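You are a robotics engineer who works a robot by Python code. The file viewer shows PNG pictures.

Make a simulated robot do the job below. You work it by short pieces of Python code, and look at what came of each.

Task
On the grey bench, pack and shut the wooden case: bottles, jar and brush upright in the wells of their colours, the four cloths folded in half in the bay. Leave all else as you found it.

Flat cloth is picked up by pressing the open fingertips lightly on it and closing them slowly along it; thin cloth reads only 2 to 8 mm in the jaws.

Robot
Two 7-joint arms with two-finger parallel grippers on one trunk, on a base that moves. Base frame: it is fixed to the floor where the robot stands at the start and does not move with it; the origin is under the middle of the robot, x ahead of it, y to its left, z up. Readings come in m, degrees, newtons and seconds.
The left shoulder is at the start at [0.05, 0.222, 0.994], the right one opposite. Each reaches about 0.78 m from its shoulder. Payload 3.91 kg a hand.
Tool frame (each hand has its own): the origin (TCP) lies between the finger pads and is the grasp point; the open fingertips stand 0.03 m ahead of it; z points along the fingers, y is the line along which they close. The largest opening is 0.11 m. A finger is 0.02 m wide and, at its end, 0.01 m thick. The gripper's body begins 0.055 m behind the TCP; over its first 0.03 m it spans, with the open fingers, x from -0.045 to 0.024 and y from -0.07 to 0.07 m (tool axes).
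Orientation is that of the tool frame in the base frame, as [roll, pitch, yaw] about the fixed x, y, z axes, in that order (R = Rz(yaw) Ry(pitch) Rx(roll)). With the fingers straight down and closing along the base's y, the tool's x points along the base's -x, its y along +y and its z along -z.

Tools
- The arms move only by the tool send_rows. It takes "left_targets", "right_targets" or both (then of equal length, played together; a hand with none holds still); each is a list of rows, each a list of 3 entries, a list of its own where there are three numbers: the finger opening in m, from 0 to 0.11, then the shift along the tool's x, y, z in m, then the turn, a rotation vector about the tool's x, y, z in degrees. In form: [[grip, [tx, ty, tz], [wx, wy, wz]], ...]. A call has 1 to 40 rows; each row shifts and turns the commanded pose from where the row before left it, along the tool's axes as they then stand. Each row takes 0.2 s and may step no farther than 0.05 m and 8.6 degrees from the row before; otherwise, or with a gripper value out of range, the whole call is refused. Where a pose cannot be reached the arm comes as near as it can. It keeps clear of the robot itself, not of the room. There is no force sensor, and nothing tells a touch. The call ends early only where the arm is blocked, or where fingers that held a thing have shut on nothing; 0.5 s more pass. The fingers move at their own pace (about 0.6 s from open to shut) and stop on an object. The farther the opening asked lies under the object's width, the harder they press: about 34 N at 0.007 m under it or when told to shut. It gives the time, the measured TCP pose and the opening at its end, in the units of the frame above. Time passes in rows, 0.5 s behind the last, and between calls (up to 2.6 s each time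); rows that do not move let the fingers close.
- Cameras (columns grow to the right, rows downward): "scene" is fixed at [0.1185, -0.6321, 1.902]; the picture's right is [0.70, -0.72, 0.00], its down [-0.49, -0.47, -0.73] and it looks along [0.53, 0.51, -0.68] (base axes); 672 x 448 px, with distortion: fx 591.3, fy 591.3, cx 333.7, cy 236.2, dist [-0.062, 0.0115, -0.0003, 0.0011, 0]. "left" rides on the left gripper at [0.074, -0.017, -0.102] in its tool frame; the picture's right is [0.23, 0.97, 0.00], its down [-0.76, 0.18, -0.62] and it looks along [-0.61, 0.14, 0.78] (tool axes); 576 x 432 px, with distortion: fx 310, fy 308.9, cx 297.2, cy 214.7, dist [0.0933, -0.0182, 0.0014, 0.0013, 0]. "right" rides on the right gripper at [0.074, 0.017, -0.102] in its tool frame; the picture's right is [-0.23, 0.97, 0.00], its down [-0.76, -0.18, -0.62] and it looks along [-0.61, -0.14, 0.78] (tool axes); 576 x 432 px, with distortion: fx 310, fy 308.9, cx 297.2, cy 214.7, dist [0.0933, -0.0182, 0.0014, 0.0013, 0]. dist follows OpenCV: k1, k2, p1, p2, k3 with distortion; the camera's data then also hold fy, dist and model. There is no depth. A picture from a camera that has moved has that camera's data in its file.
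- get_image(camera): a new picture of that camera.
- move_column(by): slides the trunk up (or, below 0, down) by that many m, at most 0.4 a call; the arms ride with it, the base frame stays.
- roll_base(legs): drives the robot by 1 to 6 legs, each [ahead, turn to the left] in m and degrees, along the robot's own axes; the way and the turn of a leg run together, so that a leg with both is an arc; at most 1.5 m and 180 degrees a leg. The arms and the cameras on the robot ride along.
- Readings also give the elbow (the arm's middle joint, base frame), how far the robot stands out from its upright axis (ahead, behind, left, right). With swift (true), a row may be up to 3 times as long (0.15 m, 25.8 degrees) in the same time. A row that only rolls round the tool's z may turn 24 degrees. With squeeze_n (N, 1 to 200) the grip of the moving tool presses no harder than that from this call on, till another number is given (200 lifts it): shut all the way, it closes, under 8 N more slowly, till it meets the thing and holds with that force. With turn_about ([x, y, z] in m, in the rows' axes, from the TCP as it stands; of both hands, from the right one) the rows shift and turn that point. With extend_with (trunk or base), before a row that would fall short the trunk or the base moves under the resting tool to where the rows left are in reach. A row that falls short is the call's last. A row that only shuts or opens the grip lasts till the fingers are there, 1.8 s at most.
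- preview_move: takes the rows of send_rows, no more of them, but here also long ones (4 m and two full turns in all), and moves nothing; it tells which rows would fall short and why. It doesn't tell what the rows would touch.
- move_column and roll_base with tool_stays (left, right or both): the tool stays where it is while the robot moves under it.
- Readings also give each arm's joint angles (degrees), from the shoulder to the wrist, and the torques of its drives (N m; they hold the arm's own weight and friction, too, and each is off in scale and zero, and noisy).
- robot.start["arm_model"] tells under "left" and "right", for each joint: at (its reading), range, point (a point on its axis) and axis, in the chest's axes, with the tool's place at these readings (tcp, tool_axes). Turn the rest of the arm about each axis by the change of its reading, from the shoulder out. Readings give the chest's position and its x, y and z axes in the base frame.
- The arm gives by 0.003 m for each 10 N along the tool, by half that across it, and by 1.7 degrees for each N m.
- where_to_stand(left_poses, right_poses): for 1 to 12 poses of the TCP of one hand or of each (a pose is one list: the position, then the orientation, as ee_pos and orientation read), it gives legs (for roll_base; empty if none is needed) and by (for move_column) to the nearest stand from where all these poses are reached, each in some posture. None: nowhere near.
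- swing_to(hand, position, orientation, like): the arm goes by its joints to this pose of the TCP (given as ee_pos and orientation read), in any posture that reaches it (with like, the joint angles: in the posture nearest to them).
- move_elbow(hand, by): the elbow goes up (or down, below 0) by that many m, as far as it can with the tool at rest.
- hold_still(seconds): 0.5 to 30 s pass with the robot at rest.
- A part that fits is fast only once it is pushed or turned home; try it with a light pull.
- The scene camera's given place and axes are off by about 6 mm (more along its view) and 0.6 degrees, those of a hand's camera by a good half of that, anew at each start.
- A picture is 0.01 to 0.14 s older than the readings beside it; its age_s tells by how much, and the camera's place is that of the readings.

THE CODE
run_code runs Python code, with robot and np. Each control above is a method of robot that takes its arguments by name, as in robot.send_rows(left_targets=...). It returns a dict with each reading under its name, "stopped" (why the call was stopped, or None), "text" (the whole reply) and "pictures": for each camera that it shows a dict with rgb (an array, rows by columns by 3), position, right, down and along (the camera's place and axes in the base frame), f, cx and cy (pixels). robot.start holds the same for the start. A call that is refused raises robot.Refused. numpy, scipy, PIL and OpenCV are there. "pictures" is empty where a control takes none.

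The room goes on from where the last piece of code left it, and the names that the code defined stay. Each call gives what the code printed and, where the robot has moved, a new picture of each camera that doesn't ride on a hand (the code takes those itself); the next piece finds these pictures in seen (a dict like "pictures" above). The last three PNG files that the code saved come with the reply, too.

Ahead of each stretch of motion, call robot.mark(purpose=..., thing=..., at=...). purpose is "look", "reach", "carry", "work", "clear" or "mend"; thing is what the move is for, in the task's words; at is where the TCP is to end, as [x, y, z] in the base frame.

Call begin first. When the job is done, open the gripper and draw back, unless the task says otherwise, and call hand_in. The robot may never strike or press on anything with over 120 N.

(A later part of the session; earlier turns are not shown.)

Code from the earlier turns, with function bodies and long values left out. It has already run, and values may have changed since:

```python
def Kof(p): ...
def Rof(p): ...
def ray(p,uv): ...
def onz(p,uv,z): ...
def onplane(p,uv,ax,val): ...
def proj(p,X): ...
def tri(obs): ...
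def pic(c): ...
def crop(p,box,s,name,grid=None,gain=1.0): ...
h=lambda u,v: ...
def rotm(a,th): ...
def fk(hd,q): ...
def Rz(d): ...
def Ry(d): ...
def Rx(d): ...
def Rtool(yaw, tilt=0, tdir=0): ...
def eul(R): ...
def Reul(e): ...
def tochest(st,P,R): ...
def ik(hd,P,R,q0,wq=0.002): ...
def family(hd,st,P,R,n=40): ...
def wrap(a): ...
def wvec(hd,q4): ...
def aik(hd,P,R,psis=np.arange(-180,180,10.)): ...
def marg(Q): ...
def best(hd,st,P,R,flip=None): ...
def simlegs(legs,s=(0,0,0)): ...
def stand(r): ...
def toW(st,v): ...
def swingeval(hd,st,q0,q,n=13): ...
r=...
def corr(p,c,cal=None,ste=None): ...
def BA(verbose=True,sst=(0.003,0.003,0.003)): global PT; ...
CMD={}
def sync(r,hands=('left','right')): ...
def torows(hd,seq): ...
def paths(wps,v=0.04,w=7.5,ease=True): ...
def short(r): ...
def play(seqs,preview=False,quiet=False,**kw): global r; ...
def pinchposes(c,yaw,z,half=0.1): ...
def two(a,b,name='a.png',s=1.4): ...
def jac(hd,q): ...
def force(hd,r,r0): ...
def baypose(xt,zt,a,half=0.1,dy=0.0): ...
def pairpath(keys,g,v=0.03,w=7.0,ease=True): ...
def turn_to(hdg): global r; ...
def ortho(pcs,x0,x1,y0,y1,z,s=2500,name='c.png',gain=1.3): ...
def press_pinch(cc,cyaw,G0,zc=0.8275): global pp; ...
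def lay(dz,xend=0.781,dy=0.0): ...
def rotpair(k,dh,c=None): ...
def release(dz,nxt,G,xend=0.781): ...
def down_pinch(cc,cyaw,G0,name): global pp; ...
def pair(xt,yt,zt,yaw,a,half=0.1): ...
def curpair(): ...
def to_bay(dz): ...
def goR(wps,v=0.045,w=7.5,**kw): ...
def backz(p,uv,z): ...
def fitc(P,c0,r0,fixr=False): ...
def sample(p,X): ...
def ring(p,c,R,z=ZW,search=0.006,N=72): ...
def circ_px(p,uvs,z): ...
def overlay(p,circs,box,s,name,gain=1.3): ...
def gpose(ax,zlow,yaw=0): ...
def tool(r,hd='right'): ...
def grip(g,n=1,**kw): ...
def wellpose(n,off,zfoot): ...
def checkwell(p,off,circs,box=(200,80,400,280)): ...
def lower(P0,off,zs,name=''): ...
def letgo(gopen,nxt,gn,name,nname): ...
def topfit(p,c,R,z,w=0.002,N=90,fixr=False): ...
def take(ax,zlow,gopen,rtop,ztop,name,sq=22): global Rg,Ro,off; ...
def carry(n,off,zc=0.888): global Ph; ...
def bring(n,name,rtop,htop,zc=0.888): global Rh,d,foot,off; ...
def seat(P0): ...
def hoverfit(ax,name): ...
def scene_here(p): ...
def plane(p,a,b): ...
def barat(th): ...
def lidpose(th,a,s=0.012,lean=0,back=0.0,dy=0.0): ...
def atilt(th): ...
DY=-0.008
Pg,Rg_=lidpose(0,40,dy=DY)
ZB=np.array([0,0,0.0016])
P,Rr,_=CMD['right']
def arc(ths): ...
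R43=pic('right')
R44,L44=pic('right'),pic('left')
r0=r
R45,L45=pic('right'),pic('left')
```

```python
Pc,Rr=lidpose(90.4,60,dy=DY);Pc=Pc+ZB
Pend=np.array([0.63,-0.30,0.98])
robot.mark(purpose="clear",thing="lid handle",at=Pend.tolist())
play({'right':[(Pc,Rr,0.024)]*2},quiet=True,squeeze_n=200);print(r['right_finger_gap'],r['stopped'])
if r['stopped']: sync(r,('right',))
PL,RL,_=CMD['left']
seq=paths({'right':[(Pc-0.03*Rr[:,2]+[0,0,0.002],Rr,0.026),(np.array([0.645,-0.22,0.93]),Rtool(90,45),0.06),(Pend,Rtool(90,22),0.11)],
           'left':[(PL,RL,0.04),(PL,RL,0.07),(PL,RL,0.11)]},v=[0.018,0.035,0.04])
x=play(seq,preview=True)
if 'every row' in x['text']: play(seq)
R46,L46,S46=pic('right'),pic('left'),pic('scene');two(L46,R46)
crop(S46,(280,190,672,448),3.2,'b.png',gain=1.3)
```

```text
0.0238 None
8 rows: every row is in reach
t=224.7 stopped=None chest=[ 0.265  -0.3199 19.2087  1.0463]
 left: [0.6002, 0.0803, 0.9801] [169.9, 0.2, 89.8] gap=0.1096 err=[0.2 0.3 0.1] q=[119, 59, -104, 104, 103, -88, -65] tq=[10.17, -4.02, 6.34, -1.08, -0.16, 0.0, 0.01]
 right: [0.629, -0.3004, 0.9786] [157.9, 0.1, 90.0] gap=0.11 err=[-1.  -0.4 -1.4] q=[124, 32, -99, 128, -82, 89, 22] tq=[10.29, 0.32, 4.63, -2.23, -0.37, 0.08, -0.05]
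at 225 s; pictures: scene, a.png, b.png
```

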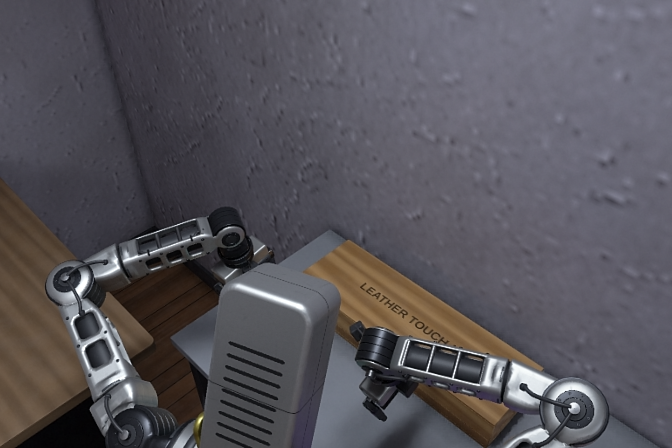

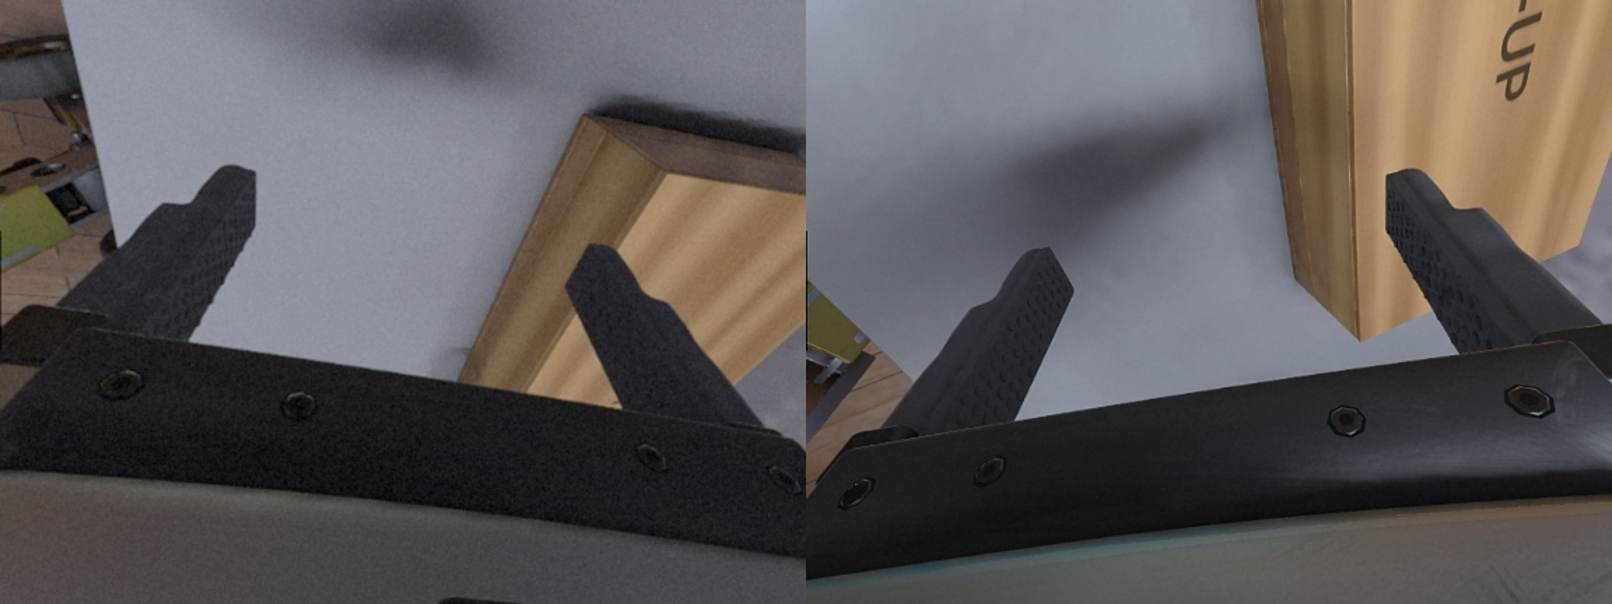

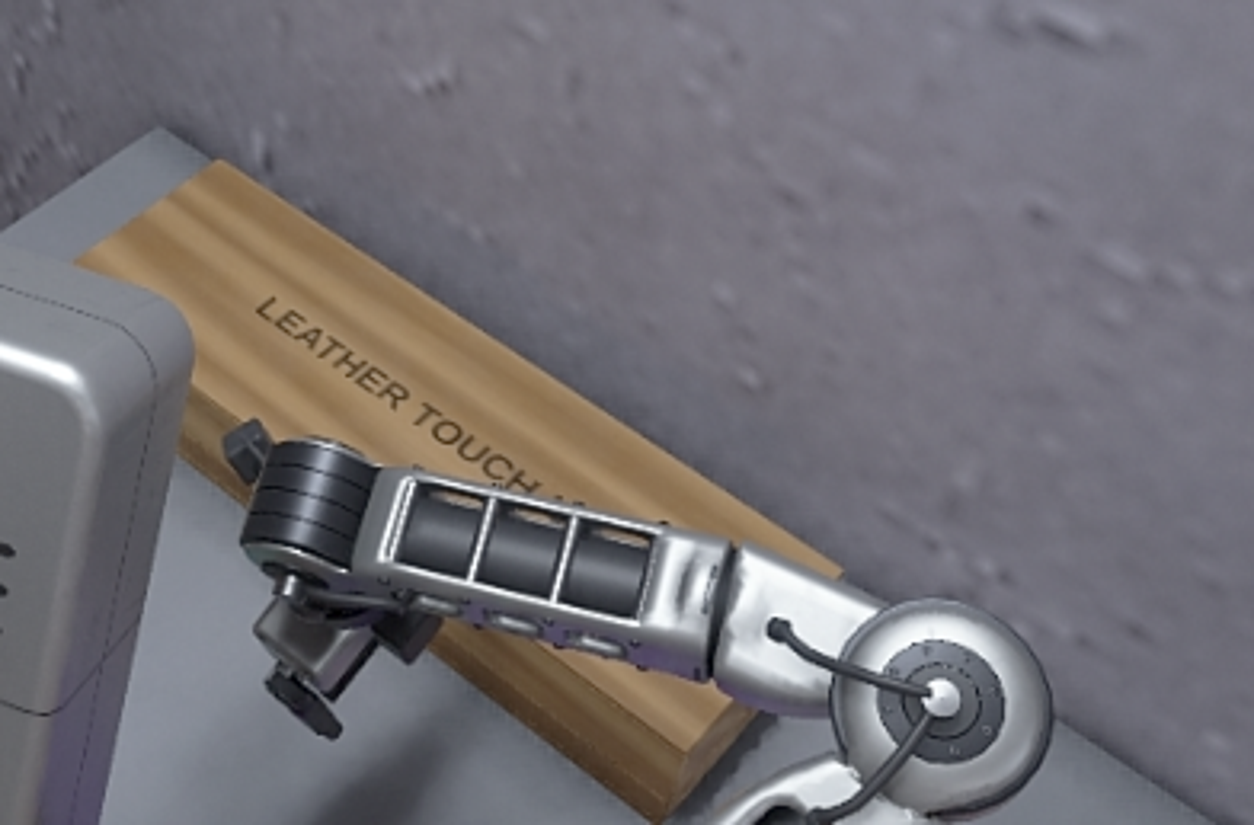

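Request:
hand_in()

```text
Handed in.
```

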